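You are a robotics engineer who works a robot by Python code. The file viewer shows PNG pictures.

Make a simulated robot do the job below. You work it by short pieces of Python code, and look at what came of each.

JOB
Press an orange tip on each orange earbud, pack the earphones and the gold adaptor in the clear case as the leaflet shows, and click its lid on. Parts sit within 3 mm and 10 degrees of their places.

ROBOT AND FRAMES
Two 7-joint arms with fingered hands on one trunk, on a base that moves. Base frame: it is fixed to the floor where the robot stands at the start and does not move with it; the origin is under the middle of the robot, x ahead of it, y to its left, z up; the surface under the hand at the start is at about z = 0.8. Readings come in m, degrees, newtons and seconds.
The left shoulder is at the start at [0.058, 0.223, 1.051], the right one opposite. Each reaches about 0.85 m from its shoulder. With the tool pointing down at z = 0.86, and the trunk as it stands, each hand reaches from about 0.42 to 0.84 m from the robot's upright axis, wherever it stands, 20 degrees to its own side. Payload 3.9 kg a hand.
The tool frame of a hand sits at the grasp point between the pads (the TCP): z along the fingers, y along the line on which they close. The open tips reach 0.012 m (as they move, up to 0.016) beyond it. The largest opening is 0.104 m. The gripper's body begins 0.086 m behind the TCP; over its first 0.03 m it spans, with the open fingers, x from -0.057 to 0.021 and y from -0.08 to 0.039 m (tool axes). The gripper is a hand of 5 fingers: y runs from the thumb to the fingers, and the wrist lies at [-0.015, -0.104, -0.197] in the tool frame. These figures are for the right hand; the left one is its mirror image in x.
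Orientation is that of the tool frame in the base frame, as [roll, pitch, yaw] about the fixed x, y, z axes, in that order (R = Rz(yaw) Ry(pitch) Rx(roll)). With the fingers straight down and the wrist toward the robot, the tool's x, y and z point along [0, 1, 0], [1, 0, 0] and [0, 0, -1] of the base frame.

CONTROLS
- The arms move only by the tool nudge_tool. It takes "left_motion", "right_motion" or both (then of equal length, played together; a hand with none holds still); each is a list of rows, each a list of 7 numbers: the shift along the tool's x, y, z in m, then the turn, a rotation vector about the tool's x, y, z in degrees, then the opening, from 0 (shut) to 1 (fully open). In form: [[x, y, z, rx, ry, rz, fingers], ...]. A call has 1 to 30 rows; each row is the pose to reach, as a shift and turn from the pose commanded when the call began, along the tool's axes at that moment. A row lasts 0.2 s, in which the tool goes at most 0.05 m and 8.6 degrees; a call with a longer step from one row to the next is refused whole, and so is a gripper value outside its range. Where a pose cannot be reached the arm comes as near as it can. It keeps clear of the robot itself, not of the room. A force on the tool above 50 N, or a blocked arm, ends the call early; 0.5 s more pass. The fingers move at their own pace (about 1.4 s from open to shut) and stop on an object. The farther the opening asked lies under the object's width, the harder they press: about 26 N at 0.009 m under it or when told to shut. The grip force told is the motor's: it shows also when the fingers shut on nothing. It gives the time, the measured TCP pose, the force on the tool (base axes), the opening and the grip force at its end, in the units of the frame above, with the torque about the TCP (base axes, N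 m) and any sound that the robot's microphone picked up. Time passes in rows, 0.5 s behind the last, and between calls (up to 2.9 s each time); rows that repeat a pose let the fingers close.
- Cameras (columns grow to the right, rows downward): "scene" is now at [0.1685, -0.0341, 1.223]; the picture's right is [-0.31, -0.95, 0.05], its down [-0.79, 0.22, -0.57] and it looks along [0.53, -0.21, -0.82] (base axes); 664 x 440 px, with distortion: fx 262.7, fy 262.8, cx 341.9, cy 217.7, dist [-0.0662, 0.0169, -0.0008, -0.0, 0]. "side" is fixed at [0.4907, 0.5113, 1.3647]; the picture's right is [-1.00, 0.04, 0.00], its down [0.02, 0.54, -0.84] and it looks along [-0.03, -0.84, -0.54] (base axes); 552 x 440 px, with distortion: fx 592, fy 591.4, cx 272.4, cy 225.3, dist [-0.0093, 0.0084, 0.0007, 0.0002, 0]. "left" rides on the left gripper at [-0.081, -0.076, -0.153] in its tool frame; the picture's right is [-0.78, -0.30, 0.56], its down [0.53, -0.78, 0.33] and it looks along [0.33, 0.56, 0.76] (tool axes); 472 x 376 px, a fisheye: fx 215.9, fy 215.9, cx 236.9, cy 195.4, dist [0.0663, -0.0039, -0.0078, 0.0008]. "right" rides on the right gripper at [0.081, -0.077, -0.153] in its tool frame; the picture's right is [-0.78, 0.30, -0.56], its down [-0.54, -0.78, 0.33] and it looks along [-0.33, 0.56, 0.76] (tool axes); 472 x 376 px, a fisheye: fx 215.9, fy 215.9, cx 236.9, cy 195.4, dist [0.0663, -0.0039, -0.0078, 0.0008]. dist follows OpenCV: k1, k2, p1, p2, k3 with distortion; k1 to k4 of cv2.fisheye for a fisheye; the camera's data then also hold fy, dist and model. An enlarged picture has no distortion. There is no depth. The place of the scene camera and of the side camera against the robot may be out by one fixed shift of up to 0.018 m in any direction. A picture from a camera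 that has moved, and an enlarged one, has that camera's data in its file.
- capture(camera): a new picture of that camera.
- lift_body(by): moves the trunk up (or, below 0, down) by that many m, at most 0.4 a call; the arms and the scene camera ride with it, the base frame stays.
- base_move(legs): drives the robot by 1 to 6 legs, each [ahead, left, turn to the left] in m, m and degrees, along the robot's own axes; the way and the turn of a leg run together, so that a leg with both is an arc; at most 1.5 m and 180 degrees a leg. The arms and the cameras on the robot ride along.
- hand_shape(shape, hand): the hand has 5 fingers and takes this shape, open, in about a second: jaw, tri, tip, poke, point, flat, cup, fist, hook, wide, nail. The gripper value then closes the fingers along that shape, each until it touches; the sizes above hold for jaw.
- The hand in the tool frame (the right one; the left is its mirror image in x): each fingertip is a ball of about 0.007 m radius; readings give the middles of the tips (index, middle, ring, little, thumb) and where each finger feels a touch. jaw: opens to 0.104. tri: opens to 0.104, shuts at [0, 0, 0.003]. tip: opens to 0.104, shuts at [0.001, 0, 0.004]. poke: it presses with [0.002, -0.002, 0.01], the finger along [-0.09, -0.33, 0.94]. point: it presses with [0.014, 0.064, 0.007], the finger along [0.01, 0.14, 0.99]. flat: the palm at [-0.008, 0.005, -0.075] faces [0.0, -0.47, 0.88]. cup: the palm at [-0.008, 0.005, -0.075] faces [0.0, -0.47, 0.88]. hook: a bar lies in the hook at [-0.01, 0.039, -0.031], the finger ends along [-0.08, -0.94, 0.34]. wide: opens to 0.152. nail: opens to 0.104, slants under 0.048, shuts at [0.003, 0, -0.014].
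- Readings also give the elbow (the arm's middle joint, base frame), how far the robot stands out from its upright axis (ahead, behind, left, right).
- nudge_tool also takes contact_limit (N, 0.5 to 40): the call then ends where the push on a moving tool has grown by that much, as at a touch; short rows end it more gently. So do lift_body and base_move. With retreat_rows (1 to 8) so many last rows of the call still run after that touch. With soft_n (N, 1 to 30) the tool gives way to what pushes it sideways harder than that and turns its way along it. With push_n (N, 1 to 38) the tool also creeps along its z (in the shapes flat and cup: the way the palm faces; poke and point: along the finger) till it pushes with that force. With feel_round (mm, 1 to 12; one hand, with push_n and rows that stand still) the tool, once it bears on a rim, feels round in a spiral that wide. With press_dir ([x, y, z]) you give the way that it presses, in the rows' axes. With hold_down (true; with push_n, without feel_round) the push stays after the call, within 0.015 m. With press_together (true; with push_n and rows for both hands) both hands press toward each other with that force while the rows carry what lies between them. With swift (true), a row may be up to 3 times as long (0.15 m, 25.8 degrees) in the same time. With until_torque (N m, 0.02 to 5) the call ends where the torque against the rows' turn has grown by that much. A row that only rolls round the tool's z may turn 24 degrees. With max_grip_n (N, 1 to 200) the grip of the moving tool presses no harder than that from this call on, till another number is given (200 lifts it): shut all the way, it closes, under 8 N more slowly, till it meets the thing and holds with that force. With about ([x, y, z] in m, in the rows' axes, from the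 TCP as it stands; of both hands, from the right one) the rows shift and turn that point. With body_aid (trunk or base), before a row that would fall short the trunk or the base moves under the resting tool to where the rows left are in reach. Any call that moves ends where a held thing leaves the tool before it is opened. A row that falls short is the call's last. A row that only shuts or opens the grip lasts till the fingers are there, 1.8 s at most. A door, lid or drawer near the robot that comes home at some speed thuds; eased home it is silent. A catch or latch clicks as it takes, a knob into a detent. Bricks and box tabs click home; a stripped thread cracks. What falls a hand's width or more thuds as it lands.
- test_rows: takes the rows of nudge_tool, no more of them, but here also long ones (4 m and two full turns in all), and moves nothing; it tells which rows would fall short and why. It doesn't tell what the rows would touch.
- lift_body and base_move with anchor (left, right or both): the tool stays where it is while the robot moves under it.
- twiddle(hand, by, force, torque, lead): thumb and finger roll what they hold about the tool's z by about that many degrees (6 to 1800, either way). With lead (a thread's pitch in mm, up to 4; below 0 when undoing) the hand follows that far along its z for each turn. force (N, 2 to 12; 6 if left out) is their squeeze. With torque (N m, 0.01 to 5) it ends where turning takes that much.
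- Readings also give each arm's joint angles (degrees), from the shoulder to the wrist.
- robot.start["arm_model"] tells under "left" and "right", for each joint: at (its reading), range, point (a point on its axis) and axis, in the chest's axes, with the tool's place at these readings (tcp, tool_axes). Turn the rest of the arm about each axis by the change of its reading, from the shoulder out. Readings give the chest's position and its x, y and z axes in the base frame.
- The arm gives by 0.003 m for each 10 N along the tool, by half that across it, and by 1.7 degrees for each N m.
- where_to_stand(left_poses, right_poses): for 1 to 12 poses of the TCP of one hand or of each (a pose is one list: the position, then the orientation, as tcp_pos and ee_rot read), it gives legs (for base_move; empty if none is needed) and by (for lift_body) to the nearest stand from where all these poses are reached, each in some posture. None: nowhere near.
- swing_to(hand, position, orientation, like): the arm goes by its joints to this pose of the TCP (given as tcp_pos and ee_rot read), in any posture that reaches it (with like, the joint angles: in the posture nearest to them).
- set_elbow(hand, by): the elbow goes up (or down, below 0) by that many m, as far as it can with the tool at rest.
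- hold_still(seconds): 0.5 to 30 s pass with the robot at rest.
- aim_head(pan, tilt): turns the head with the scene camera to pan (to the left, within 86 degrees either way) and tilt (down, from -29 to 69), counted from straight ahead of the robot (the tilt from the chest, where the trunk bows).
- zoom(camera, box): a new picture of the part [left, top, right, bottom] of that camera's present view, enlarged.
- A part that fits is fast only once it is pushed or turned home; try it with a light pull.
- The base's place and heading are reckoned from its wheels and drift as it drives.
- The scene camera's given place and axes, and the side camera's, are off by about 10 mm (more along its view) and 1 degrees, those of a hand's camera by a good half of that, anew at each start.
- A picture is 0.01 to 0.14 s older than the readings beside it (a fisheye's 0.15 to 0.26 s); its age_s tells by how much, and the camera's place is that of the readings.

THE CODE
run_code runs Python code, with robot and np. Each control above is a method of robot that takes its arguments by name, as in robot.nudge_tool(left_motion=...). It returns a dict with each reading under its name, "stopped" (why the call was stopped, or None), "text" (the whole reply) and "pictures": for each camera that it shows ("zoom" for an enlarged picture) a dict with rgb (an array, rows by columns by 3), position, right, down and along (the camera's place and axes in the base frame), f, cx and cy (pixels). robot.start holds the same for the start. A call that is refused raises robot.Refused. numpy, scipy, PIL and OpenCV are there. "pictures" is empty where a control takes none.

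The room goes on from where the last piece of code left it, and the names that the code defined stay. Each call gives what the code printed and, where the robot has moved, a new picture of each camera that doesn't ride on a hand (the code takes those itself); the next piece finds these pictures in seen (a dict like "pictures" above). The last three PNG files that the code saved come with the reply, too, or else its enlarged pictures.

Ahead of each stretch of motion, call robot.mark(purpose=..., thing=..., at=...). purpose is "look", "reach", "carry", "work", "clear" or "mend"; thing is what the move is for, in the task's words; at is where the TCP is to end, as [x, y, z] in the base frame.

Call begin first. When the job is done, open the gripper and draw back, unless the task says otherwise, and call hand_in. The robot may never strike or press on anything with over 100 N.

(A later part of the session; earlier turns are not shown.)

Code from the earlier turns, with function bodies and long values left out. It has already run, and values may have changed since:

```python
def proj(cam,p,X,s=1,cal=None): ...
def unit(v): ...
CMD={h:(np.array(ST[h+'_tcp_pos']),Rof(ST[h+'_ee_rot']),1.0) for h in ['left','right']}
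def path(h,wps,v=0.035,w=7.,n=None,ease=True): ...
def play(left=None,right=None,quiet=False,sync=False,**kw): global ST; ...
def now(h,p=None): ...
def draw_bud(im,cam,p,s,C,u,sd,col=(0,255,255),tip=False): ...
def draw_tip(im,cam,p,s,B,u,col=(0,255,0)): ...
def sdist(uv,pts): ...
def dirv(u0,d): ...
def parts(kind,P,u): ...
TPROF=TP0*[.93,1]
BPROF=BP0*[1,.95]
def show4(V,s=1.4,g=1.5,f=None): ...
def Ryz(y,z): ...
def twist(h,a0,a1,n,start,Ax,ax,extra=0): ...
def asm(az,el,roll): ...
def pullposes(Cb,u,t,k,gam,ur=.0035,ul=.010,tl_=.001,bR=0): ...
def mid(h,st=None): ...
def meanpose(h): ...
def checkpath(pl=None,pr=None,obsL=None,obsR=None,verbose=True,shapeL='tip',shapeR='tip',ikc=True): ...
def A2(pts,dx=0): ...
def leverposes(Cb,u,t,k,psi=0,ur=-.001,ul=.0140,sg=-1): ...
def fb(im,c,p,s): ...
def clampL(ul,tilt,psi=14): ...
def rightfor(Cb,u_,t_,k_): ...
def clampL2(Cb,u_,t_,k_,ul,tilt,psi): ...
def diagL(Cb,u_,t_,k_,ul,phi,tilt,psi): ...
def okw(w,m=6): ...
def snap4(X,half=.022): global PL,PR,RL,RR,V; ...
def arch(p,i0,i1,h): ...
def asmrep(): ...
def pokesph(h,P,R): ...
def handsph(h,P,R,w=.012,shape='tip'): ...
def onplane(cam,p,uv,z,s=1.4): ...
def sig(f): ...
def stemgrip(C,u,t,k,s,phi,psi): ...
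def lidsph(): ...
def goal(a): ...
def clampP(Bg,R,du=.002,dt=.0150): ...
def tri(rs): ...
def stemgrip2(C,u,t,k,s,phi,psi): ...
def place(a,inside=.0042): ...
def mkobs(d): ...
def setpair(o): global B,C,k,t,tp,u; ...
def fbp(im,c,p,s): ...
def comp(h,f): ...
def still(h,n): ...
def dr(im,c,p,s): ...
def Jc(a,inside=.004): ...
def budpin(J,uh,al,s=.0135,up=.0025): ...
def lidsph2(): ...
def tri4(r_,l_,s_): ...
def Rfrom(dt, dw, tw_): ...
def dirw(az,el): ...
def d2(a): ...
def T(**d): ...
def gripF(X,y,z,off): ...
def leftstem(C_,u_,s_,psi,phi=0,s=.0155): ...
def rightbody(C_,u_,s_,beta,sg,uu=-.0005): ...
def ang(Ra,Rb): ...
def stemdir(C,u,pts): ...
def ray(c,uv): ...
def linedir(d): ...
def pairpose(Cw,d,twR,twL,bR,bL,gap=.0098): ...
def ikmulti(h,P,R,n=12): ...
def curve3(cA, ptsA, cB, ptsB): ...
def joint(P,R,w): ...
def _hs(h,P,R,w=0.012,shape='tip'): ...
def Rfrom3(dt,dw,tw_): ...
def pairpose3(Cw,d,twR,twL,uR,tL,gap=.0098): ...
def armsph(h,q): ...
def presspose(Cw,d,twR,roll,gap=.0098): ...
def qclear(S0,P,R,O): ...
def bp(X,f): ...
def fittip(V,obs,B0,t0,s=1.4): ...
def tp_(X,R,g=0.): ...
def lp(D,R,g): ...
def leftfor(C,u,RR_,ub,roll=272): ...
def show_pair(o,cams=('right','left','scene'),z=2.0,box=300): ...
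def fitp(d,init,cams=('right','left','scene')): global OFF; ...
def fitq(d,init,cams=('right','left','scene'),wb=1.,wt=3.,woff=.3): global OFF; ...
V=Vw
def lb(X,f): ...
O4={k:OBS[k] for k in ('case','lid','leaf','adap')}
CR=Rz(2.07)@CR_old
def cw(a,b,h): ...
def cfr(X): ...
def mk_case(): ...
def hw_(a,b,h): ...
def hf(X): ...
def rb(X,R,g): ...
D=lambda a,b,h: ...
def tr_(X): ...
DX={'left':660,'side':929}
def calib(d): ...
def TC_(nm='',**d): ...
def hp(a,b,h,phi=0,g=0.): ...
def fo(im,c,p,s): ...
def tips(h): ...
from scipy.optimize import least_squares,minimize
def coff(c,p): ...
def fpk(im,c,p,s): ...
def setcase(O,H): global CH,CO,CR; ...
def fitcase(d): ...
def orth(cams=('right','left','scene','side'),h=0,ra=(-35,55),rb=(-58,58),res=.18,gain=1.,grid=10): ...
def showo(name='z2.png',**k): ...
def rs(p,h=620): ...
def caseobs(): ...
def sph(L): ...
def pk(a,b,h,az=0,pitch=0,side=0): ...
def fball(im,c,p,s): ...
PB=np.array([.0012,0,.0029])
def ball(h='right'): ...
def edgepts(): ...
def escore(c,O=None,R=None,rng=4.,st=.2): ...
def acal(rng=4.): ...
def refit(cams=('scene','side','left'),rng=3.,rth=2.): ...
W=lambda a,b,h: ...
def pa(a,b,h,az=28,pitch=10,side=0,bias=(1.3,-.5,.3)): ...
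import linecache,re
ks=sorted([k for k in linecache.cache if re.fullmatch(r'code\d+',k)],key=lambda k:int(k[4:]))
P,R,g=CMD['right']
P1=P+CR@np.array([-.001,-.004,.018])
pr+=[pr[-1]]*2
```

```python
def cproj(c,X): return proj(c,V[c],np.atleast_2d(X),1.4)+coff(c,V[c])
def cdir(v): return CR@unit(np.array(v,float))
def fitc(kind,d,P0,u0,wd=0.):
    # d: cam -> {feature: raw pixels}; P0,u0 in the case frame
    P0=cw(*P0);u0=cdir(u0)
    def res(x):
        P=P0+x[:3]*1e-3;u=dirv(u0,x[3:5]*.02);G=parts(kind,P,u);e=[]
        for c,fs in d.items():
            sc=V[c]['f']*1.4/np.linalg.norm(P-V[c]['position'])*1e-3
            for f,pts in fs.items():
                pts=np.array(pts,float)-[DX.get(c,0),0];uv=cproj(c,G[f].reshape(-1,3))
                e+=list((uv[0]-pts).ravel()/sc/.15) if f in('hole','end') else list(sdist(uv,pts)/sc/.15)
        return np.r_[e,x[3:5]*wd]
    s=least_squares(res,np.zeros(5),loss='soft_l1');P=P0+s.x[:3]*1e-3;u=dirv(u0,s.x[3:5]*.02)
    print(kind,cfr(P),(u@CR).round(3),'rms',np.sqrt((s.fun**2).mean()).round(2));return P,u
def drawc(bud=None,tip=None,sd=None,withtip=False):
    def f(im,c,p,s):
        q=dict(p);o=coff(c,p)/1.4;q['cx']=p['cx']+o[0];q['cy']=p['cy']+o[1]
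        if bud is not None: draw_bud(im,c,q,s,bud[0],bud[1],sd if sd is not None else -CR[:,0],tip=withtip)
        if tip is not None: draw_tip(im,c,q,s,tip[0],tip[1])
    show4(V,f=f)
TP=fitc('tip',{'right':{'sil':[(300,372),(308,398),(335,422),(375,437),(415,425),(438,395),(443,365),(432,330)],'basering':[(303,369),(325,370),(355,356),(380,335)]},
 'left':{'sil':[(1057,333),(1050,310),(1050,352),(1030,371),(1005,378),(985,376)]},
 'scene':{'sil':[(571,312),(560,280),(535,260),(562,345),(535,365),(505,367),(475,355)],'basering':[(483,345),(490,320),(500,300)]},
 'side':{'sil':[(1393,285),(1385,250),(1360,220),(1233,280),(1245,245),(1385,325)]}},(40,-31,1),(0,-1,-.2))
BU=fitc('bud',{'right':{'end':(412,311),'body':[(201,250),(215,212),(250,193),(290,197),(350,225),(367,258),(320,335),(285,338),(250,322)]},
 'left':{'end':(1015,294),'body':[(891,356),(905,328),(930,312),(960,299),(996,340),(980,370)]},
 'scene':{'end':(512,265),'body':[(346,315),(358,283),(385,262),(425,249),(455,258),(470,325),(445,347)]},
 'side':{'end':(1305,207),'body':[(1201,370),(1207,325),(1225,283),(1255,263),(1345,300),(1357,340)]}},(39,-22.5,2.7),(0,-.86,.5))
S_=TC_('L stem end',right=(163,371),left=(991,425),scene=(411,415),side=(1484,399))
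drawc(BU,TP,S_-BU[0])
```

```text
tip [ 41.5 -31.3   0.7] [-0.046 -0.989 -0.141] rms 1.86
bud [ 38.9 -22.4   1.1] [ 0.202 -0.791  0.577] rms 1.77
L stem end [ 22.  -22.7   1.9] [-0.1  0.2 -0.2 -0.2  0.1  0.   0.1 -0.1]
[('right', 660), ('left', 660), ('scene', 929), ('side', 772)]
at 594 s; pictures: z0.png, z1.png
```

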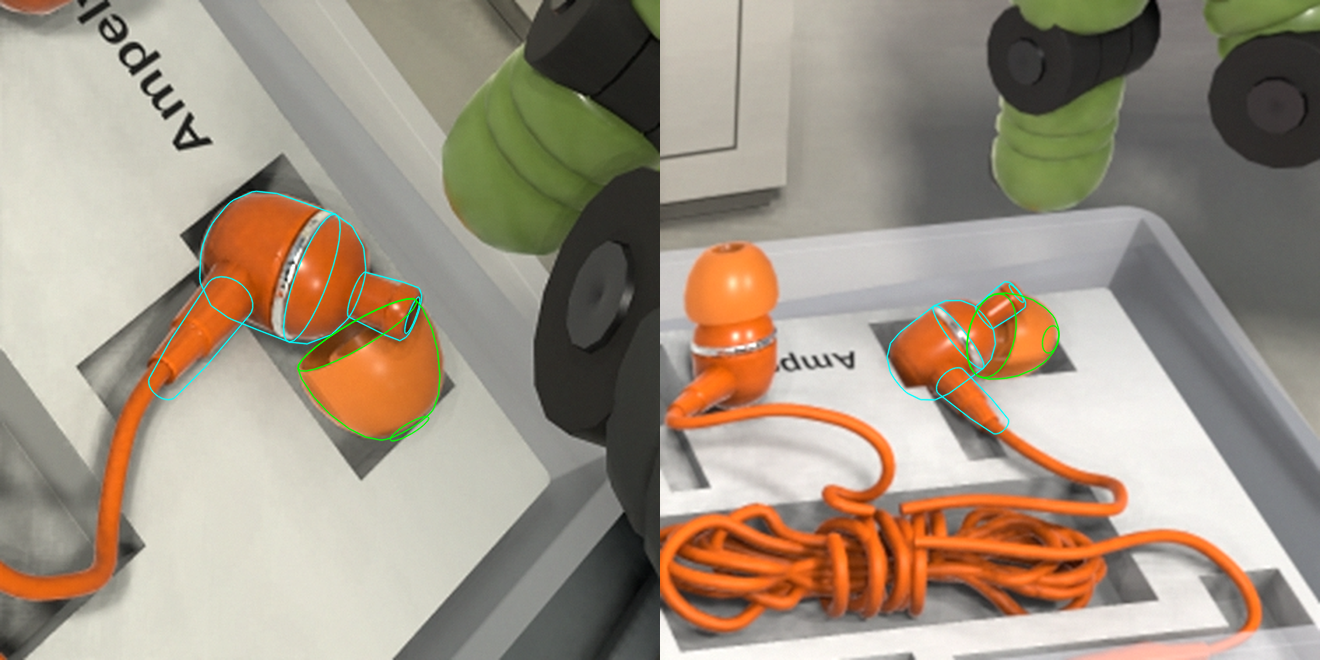

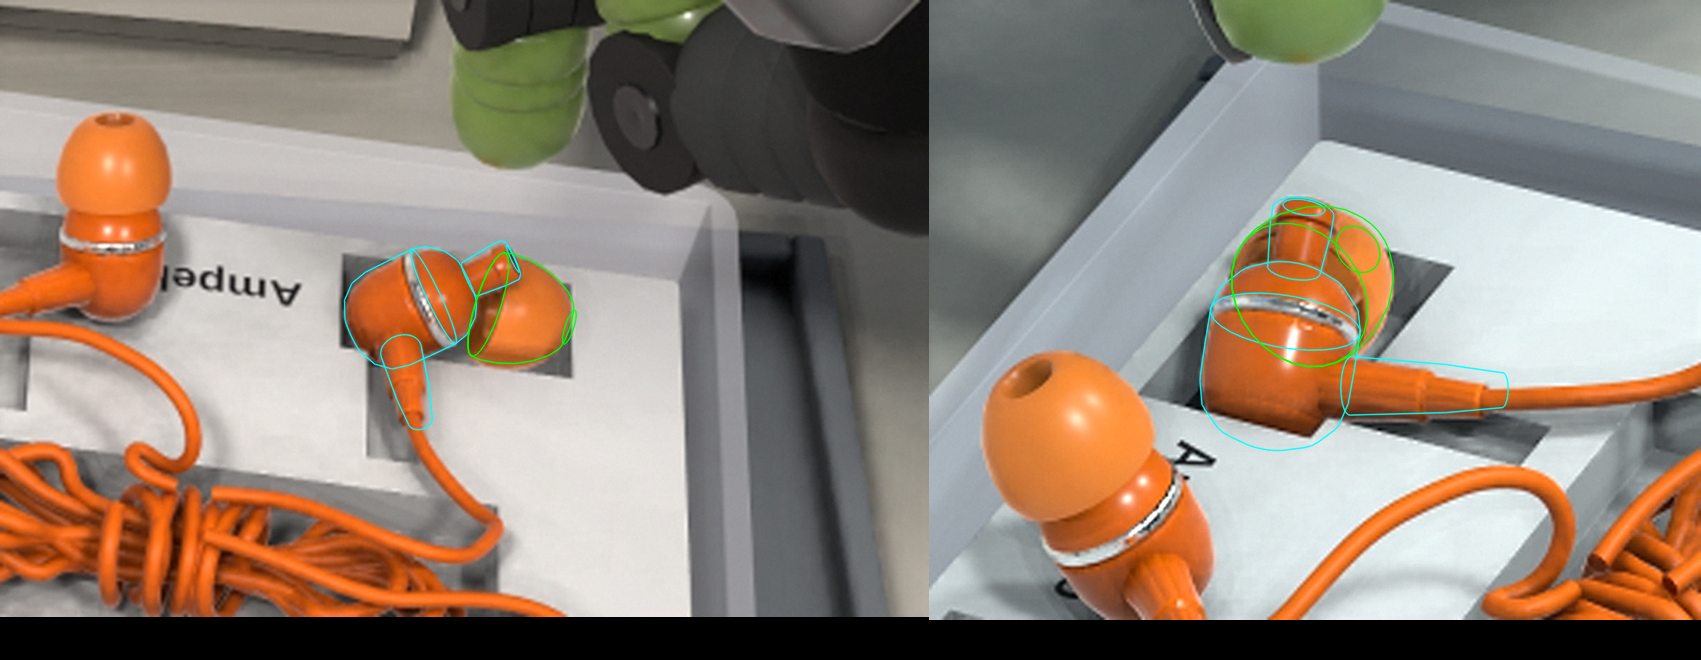

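```python
bz=(.7,-.8,1.0)
pr=path('right',[pa(41,-37,25,bias=bz),pa(41.3,-40.5,19,bias=bz),pa(41.3,-40,13.2,bias=bz)],v=.005,n=8);pr+=[pr[-1]]*2
checkpath(None,pr,None,dict(O4),shapeR='poke')
robot.mark(purpose='mend',thing='left earbud, stood upright for its tip',at=pr[-1][0].tolist())
r=play(right=pr,contact_limit=2)
print(ball())
snap4(cw(38,-30,6),0.022);refit()
```

```text
10 rows {'r-case': (2.0, 7), 'r-lid': (158.4, 0), 'r-leaf': (43.0, 7), 'r-adap': (214.3, 7), 'r-low': (17.0, 7), 'r-ikerr': (-0.0, 9), 'r-margin': (19.2, 0), 'r-tab': (162.0, 9), 'hands': (177.5, 0)} {'left': [82, 33, -73, 126, 52, -65, 90], 'right': [73, 80, -69, 124, 48, -55, 53]}
right [ 0.5004 -0.329   0.8345] [170.1  -0.1  92.2] dev mm [ 1.2  0.5 -0.8] deg 0.2 F [-0.1, -0.2, -0.2] w 0.0 g 0.0
    q [ 108   80 -106  124   48  -51   58] idx [0.0016, 0.0001, 0.0029] th [0.0072, -0.0033, -0.041]
  > left_mean force: [-0.47, 0.08, 0.27]
  > right_mean force: [-0.24, 0.1, -0.1]
  > right joints allow a turn about the tool's z of: [120.0, -210.0]
[ 41.2 -38.   12.3]
[('right', 660), ('left', 660), ('scene', 929), ('side', 772)]
case moved [-0.05 -0.09  0.05] score 71 CH -25.6
offsets right [-0.4 -1.8] (9) | left [0.  0.6] (40) | scene [-1.  0.] (17) | side [0.2 0.4] (13)
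at 596 s; pictures: scene, side, z0.png, z1.png
```

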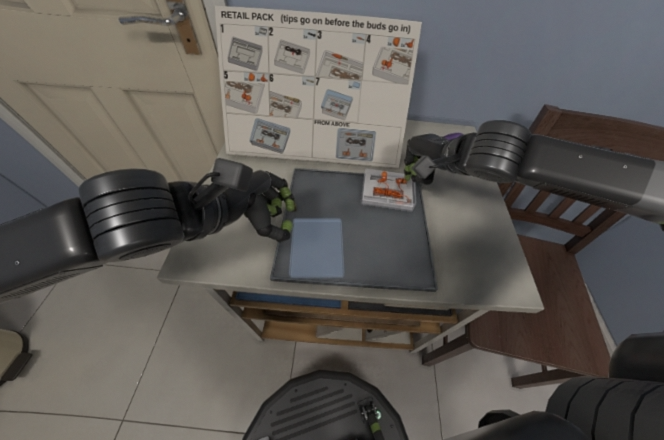

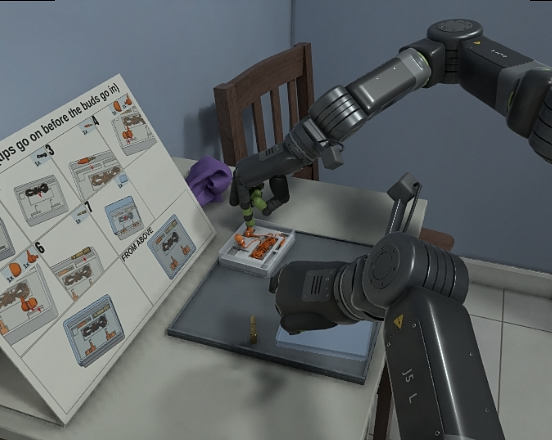

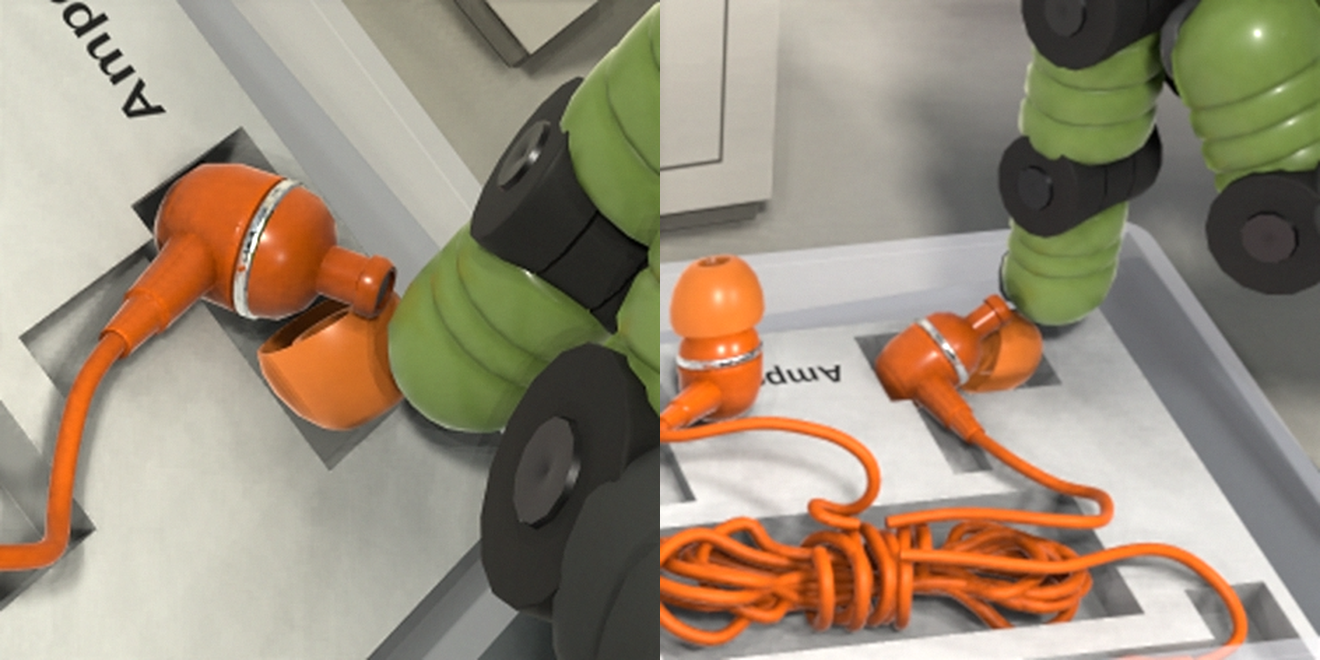

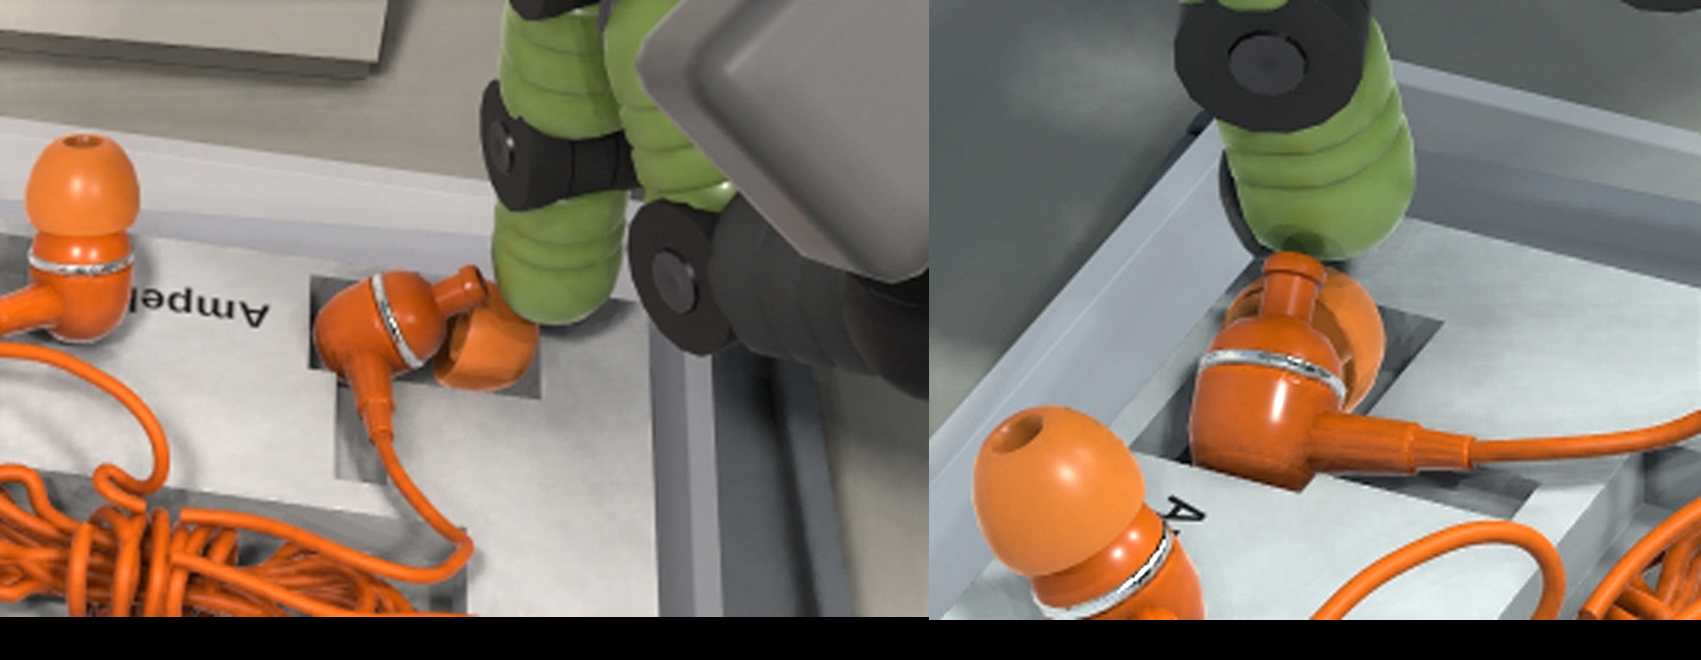

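```python
Xb=TC_('ball',right=(468,357),left=(1057,272),scene=(555,262),side=(1322,172));b0=cfr(Xb)
def mv(pts,b0,**k):
    # relative to the ball's seen place b0 (case frame)
    P,R,g=CMD['right'];return [(P+CR@(np.array(p,float)-b0)*1e-3,R,g) for p in pts]
pr=path('right',mv([(42.3,-37.6,13.3),(42,-34.8,15.4),(41.5,-31.5,16.8)],b0),v=.001,n=10);pr+=[pr[-1]]*2
r=play(right=pr,contact_limit=3)
print(ball())
snap4(cw(38,-28,6),0.022);refit()
```

```text
ball [ 42.4 -39.6  11.6] [ 0.5 -1.   0.4  0.8  0.2 -0.1  0.   0.2]
right [ 0.5022 -0.3222  0.8406] [170.1  -0.1  92.2] dev mm [ 0.3 -0.4  0.1] deg 0.2 F [0.7, -0.5, 0.1] w 0.0 g 0.1
    q [ 108   79 -105  124   48  -52   59] idx [0.0016, 0.0001, 0.0029] th [0.0072, -0.0033, -0.041]
  > left_mean force: [-0.22, 0.18, 0.34]
  > right_mean force: [0.0, -0.15, 0.09]
  > right joints allow a turn about the tool's z of: [120.0, -210.0]
[ 41.3 -31.6  17.9]
[('right', 660), ('left', 660), ('scene', 929), ('side', 772)]
case moved [ 0.02  0.09 -0.06] score 74 CH -25.6
offsets right [ 1.  -0.4] (10) | left [0.  0.6] (43) | scene [-1.  0.] (17) | side [0.4 0.2] (13)
at 598 s; pictures: scene, side, z0.png, z1.png
```

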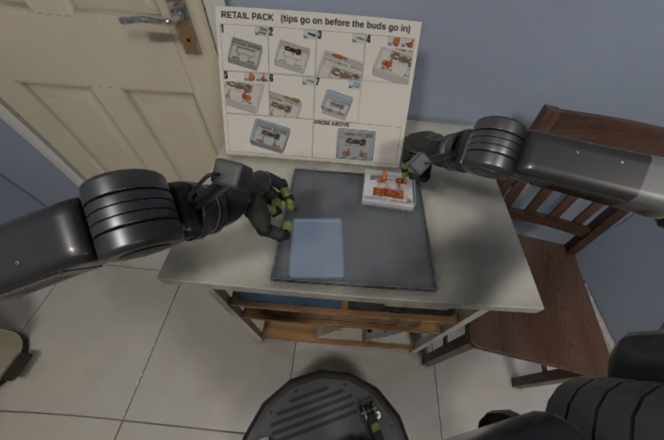

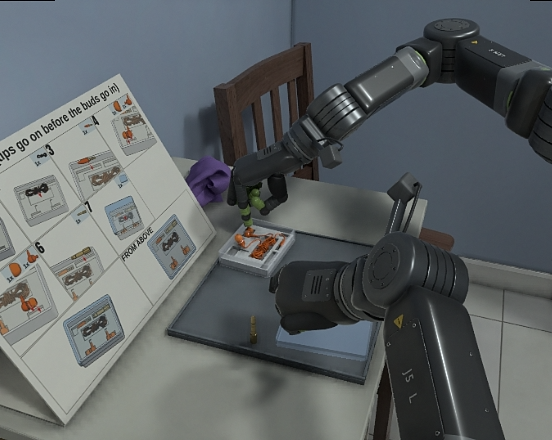

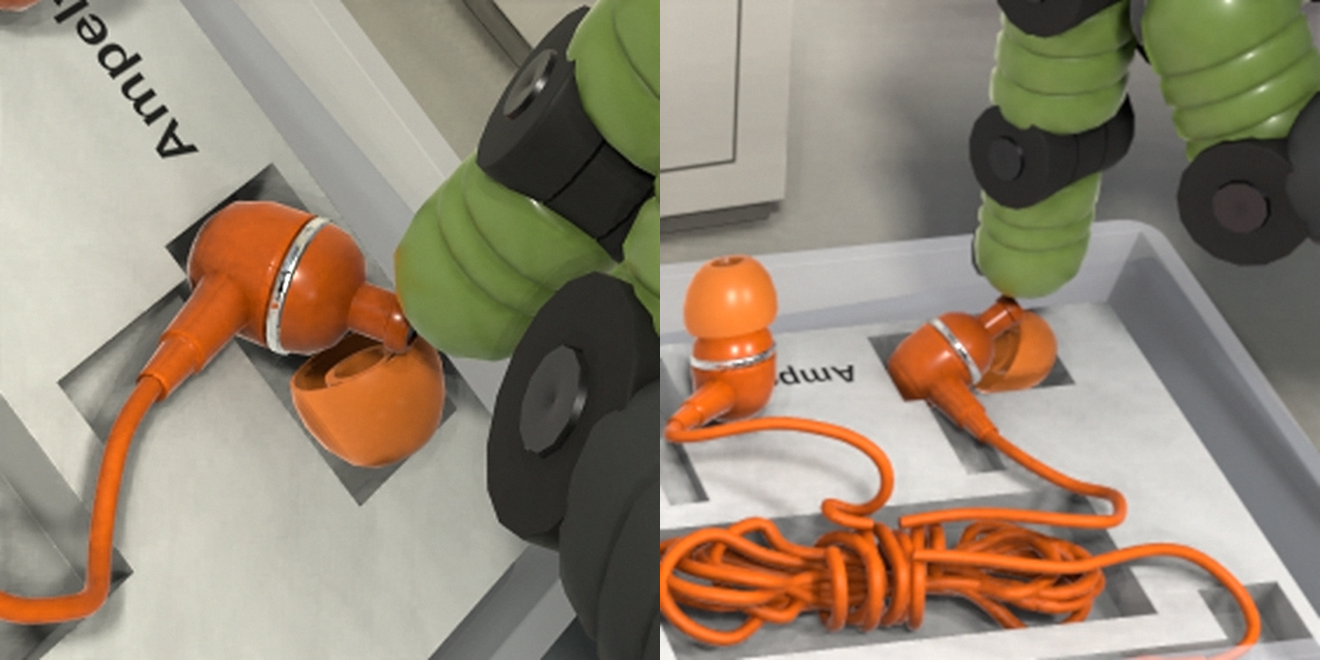

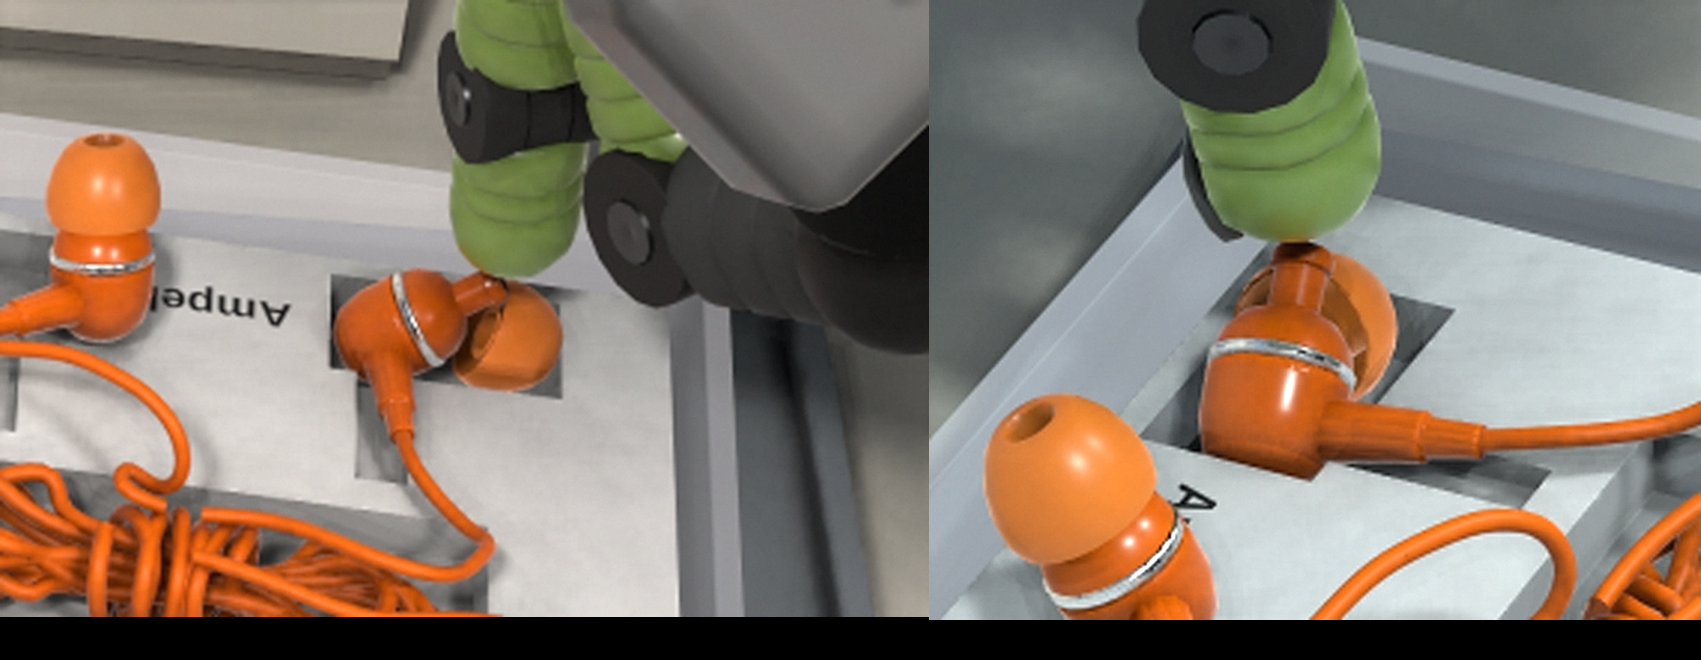

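```python
b0=cfr(TC_('ball',right=(472,287),left=(1031,244),scene=(514,212),side=(1293,157)))
TC_('nozzle end',right=(411,326),left=(1012,307),scene=(500,288),side=(1302,254))
pr=path('right',mv([(42,-37.5,16.6),(41.6,-39.2,13.6),(41.4,-38.6,12.4)],b0),v=.003,n=6);pr+=[pr[-1]]*2
r=play(right=pr,contact_limit=2)
print(ball())
snap4(cw(38,-30,6),0.022);refit()
```

```text
ball [ 41.9 -31.3  17.4] [ 0.8 -0.9  0.2  1.  -0.   0.3 -0.1 -0.4]
nozzle end [ 41.5 -32.    7.7] [ 0.   0.3  0.1  0.3 -0.2 -0.7  0.1  0.1]
right [ 0.4982 -0.3286  0.8353] [170.1  -0.1  92.2] dev mm [-0.1 -0.4 -0.2] deg 0.2 F [0.2, -0.4, 1.5] w 0.0 g 0.0
    q [ 107   80 -105  125   48  -51   58] idx [0.0016, 0.0001, 0.0029] th [0.0072, -0.0033, -0.041]
  > left_mean force: [-0.24, -0.27, 0.22]
  > right_mean force: [-0.03, -0.47, 1.19]
  > right_touch: [[0.0039, 0.0037, 0.0115], -, -, -, -]
  > right joints allow a turn about the tool's z of: [120.0, -210.0]
[ 40.3 -38.   12.8]
[('right', 660), ('left', 660), ('scene', 929), ('side', 772)]
case moved [-0.03 -0.2   0.06] score 71 CH -25.6
offsets right [ 0.6 -2. ] (10) | left [0.  0.6] (39) | scene [-1.2  0. ] (17) | side [0.2 0.4] (14)
at 600 s; pictures: scene, side, z0.png, z1.png
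```

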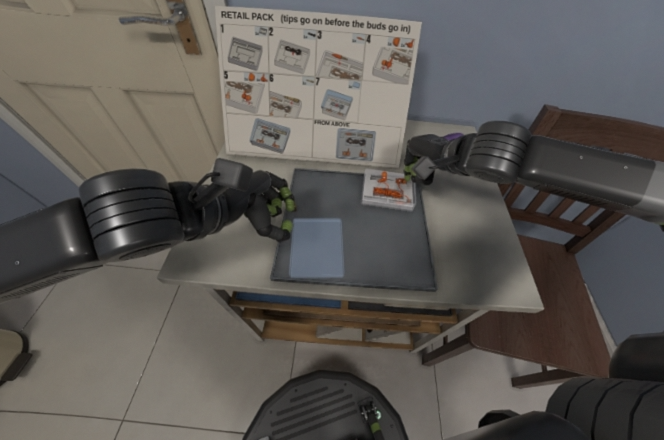

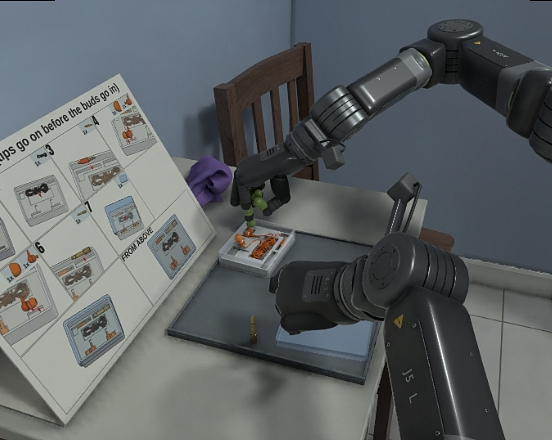

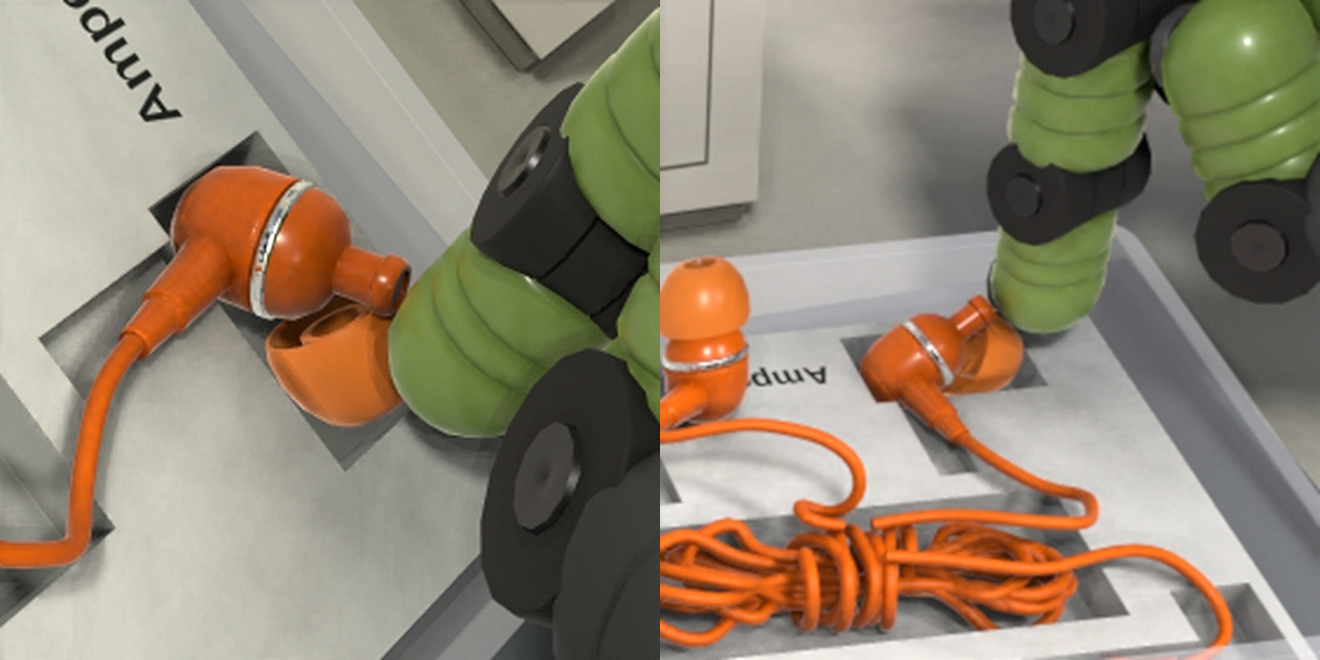

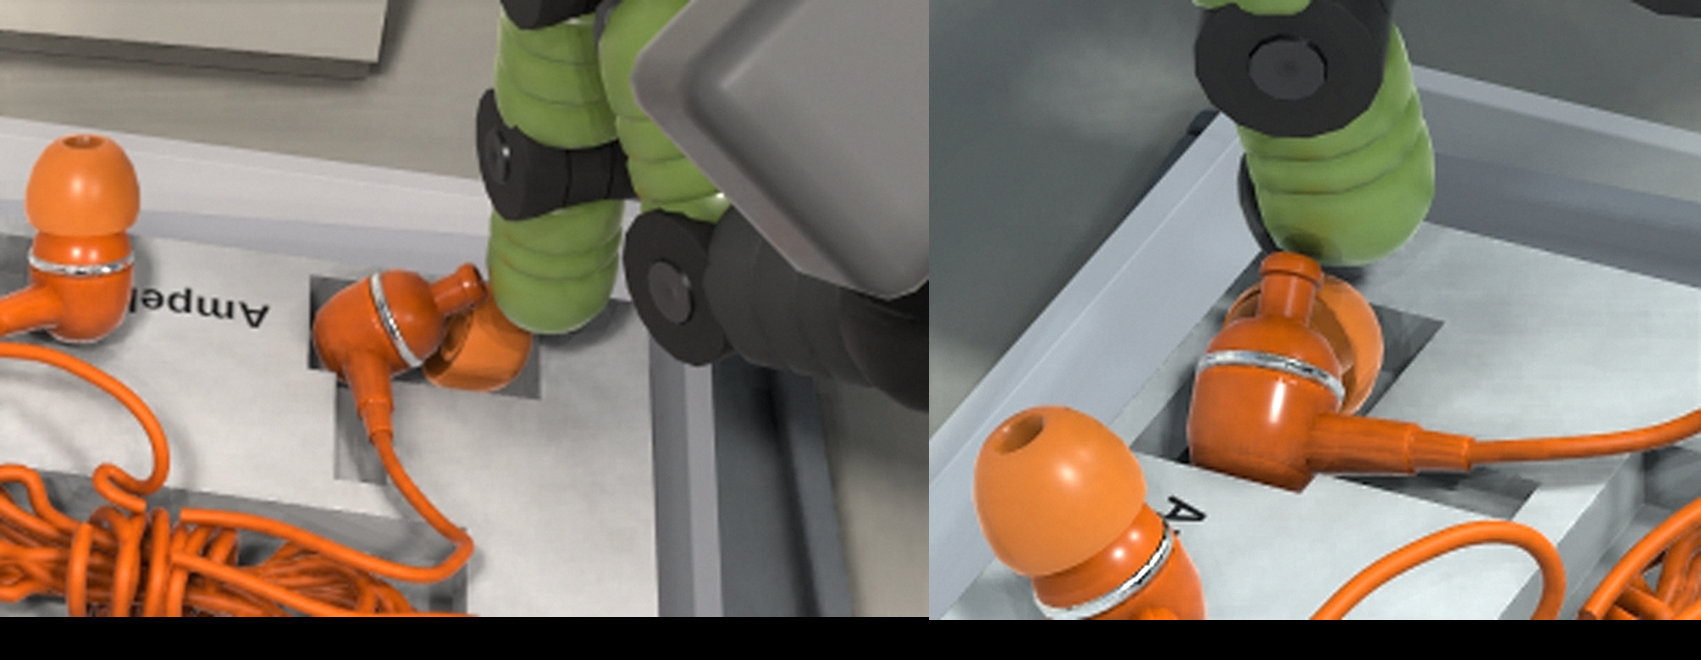

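```python
Xb=TC_('ball',right=(470,362),left=(1048,278),scene=(551,271),side=(1343,174));b0=cfr(Xb)
TP=fitc('tip',{'right':{'sil':[(266,345),(278,378),(303,410),(340,426),(375,420),(400,404)],'basering':[(270,347),(300,345),(335,332),(365,312)]},
 'left':{'sil':[(1023,345),(1017,368),(1000,385),(975,393),(955,390)]},
 'scene':{'sil':[(531,340),(523,367),(500,387),(470,390),(440,382),(426,366)],'basering':[(440,372),(455,355),(470,330)]},
 'side':{'sil':[(1384,335),(1375,303),(1352,282),(1226,320),(1240,295),(1378,378)]}},(41,-31,1),(0,-1,-.3))
P,R=now('right');print('touch in case frame, from the seen ball',cfr(Xb+R@(np.array([.0039,.0037,.0115])-PB)))
print('dome centre',cfr(TP[0]+TP[1]*.0027),'dist ball',np.linalg.norm(TP[0]+TP[1]*.0027-Xb)*1e3)
TC_('nozzle end',right=(402,287),left=(985,307),scene=(476,283),side=(1290,262))
drawc(None,TP)
```

```text
ball [ 40.3 -39.   12.2] [ 0.7 -1.   0.4  1.   0.2 -0.2  0.   0.2]
tip [ 40.7 -30.5   1.2] [-0.014 -0.956 -0.292] rms 2.1
touch in case frame, from the seen ball [ 43.6 -34.3   4.4]
dome centre [ 40.7 -33.1   0.4] dist ball 13.206481226299676
nozzle end [ 41.5 -31.8   8.1] [-0.2 -0.   0.3  0.1  0.1 -0.4 -0.1  0.3]
[('right', 660), ('left', 660), ('scene', 929), ('side', 772)]
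at 600 s; pictures: z0.png, z1.png
```

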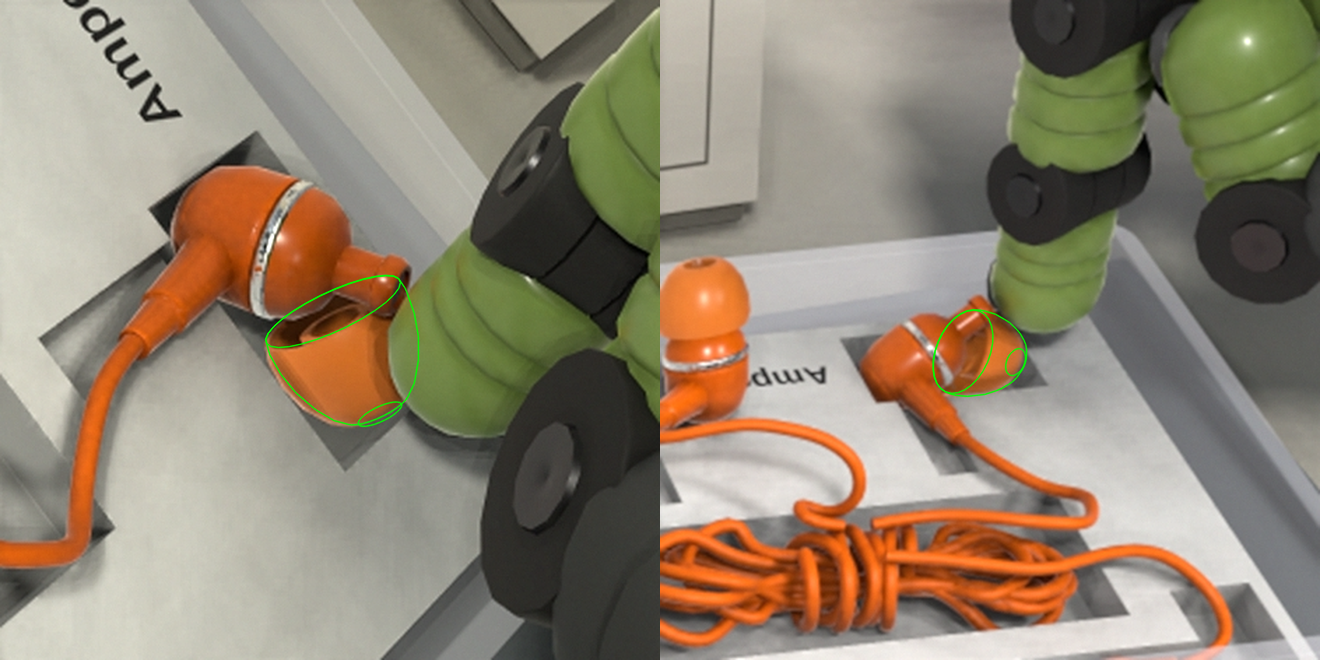

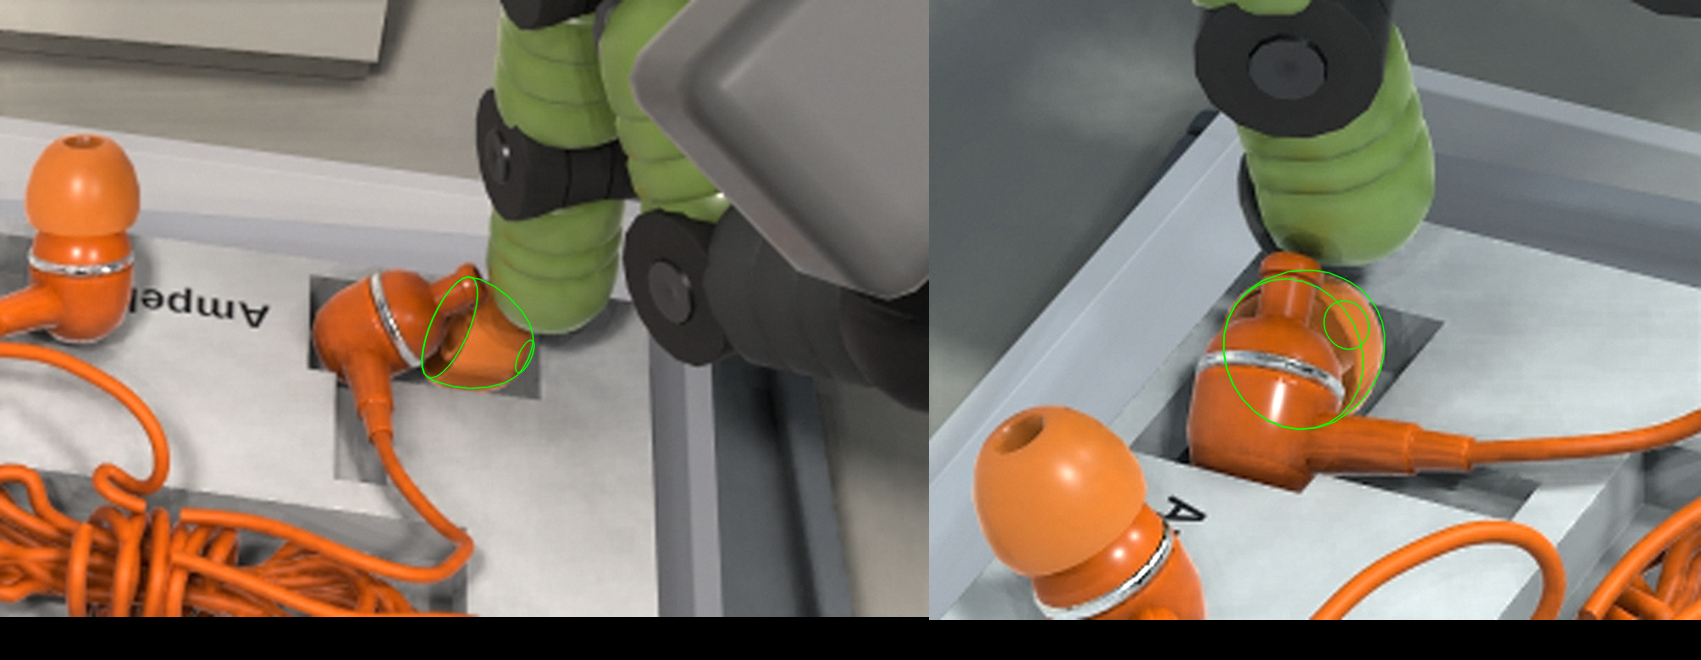

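```python
def mvd(pts):
    P,R,g=CMD['right'];return [(P+CR@np.array(p,float)*1e-3,R,g) for p in pts]
pr=mvd([(0,0,.7),(-.7,0,.8),(-1.4,0,.6),(-2.1,0,.2),(-2.4,0,-.2),(-2.4,0,-.2),(-2.4,0,-.2)])
robot.mark(purpose='mend',thing='loose orange tip, rolled out of the pocket',at=(CMD['right'][0]+CR@np.array([-.012,0,.005])).tolist())
r=play(right=pr,contact_limit=3)
print(ball())
snap4(cw(38,-30,6),0.022);refit()
```

```text
right [ 0.4963 -0.3252  0.8353] [170.1  -0.1  92.2] dev mm [0.2 1.9 0. ] deg 0.2 F [-0.1, -0.4, -0.1] w 0.0 g 0.0
    q [ 107   80 -105  125   47  -52   59] idx [0.0016, 0.0001, 0.0029] th [0.0072, -0.0033, -0.041]
  > left_mean force: [0.16, 0.14, 0.12]
  > right_mean force: [0.18, -0.32, 1.29]
  > right_touch: [[0.005, 0.004, 0.011], -, -, -, -]
  > right joints allow a turn about the tool's z of: [120.0, -210.0]
[ 37.1 -37.4  11.9]
[('right', 660), ('left', 660), ('scene', 929), ('side', 772)]
case moved [-0.07  0.31  0.06] score 71 CH -25.5
offsets right [-0.2 -0.8] (9) | left [0.2 0.6] (40) | scene [-1.2  0. ] (17) | side [0.4 0.2] (13)
at 602 s; pictures: scene, side, z0.png, z1.png
```

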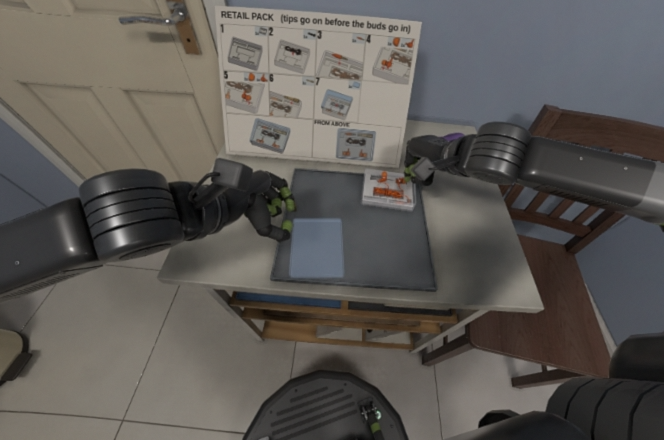

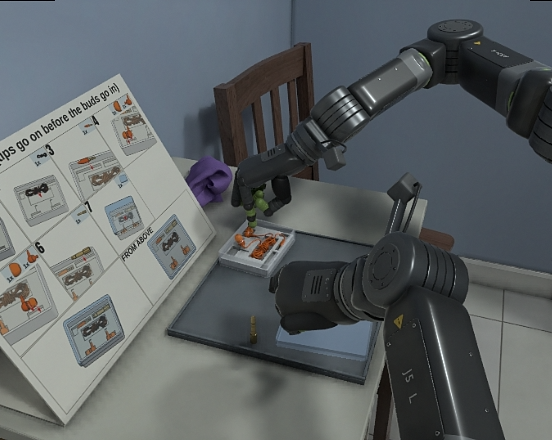

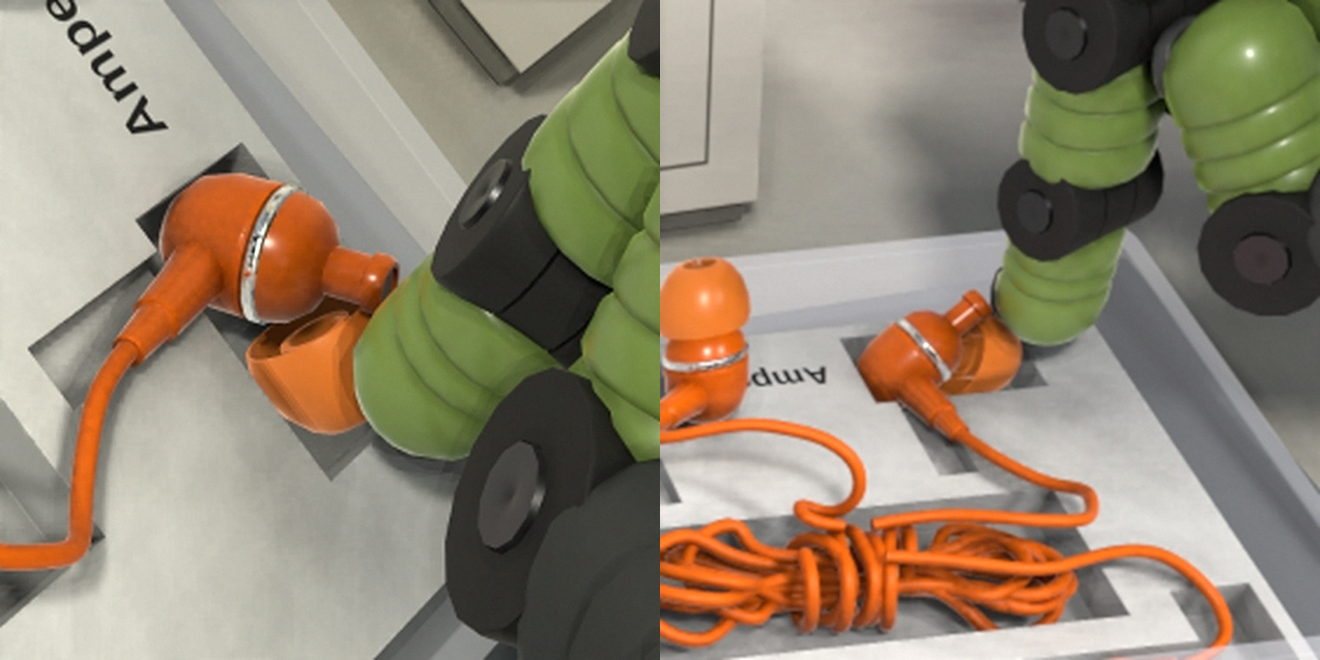

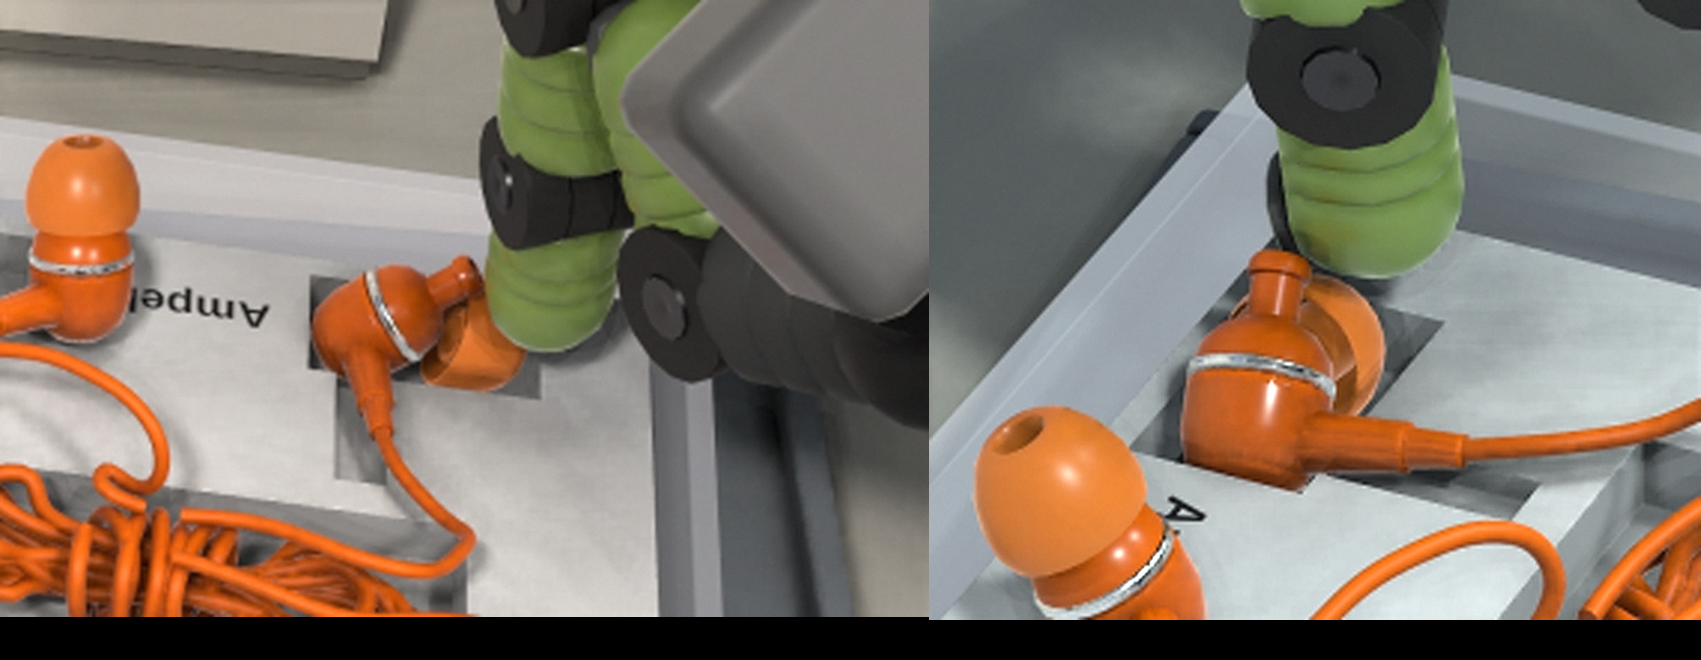

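```python
b0=cfr(TC_('ball',right=(438,382),left=(1053,291),scene=(548,290),side=(1373,186)))
pr=mv([b0+[0,-.3,1.8],(40,-40.2,14),(42,-40.3,13.2),(42,-40.3,12.4),(42,-40.3,11.6),(42,-40.3,10.9),(42,-40.3,10.2),(42,-40.3,10.2),(42,-40.3,10.2)],b0)
r=play(right=pr,contact_limit=2.)
print(ball())
snap4(cw(38,-32,6),0.022);refit()
```

```text
ball [ 38.  -39.   11.9] [ 0.4 -0.6  0.4  0.9  0.1 -0.4 -0.   0.1]
right [ 0.4993 -0.3285  0.8325] [170.1  -0.1  92.2] dev mm [ 0.1  1.5 -1.1] deg 0.2 F [0.2, 0.3, 0.7] w 0.0 g 0.1
    q [ 107   80 -105  124   47  -51   58] idx [0.0019, 0.0019, 0.0029] th [0.0072, -0.0033, -0.041]
  > left_mean force: [0.24, -0.17, 0.14]
  > right_mean force: [-0.29, -0.32, 0.9]
  > right_touch: [[0.0066, 0.0037, 0.0082], -, -, -, -]
  > right joints allow a turn about the tool's z of: [120.0, -210.0]
[ 41.1 -40.1  10.7]
[('right', 660), ('left', 660), ('scene', 929), ('side', 772)]
case moved [ 0.69 -0.74  1.05] score 70 CH -24.5
offsets right [ 1.  -0.4] (8) | left [0.2 0.6] (43) | scene [-1.  0.] (15) | side [0.2 0.4] (10)
at 605 s; pictures: scene, side, z0.png, z1.png
```

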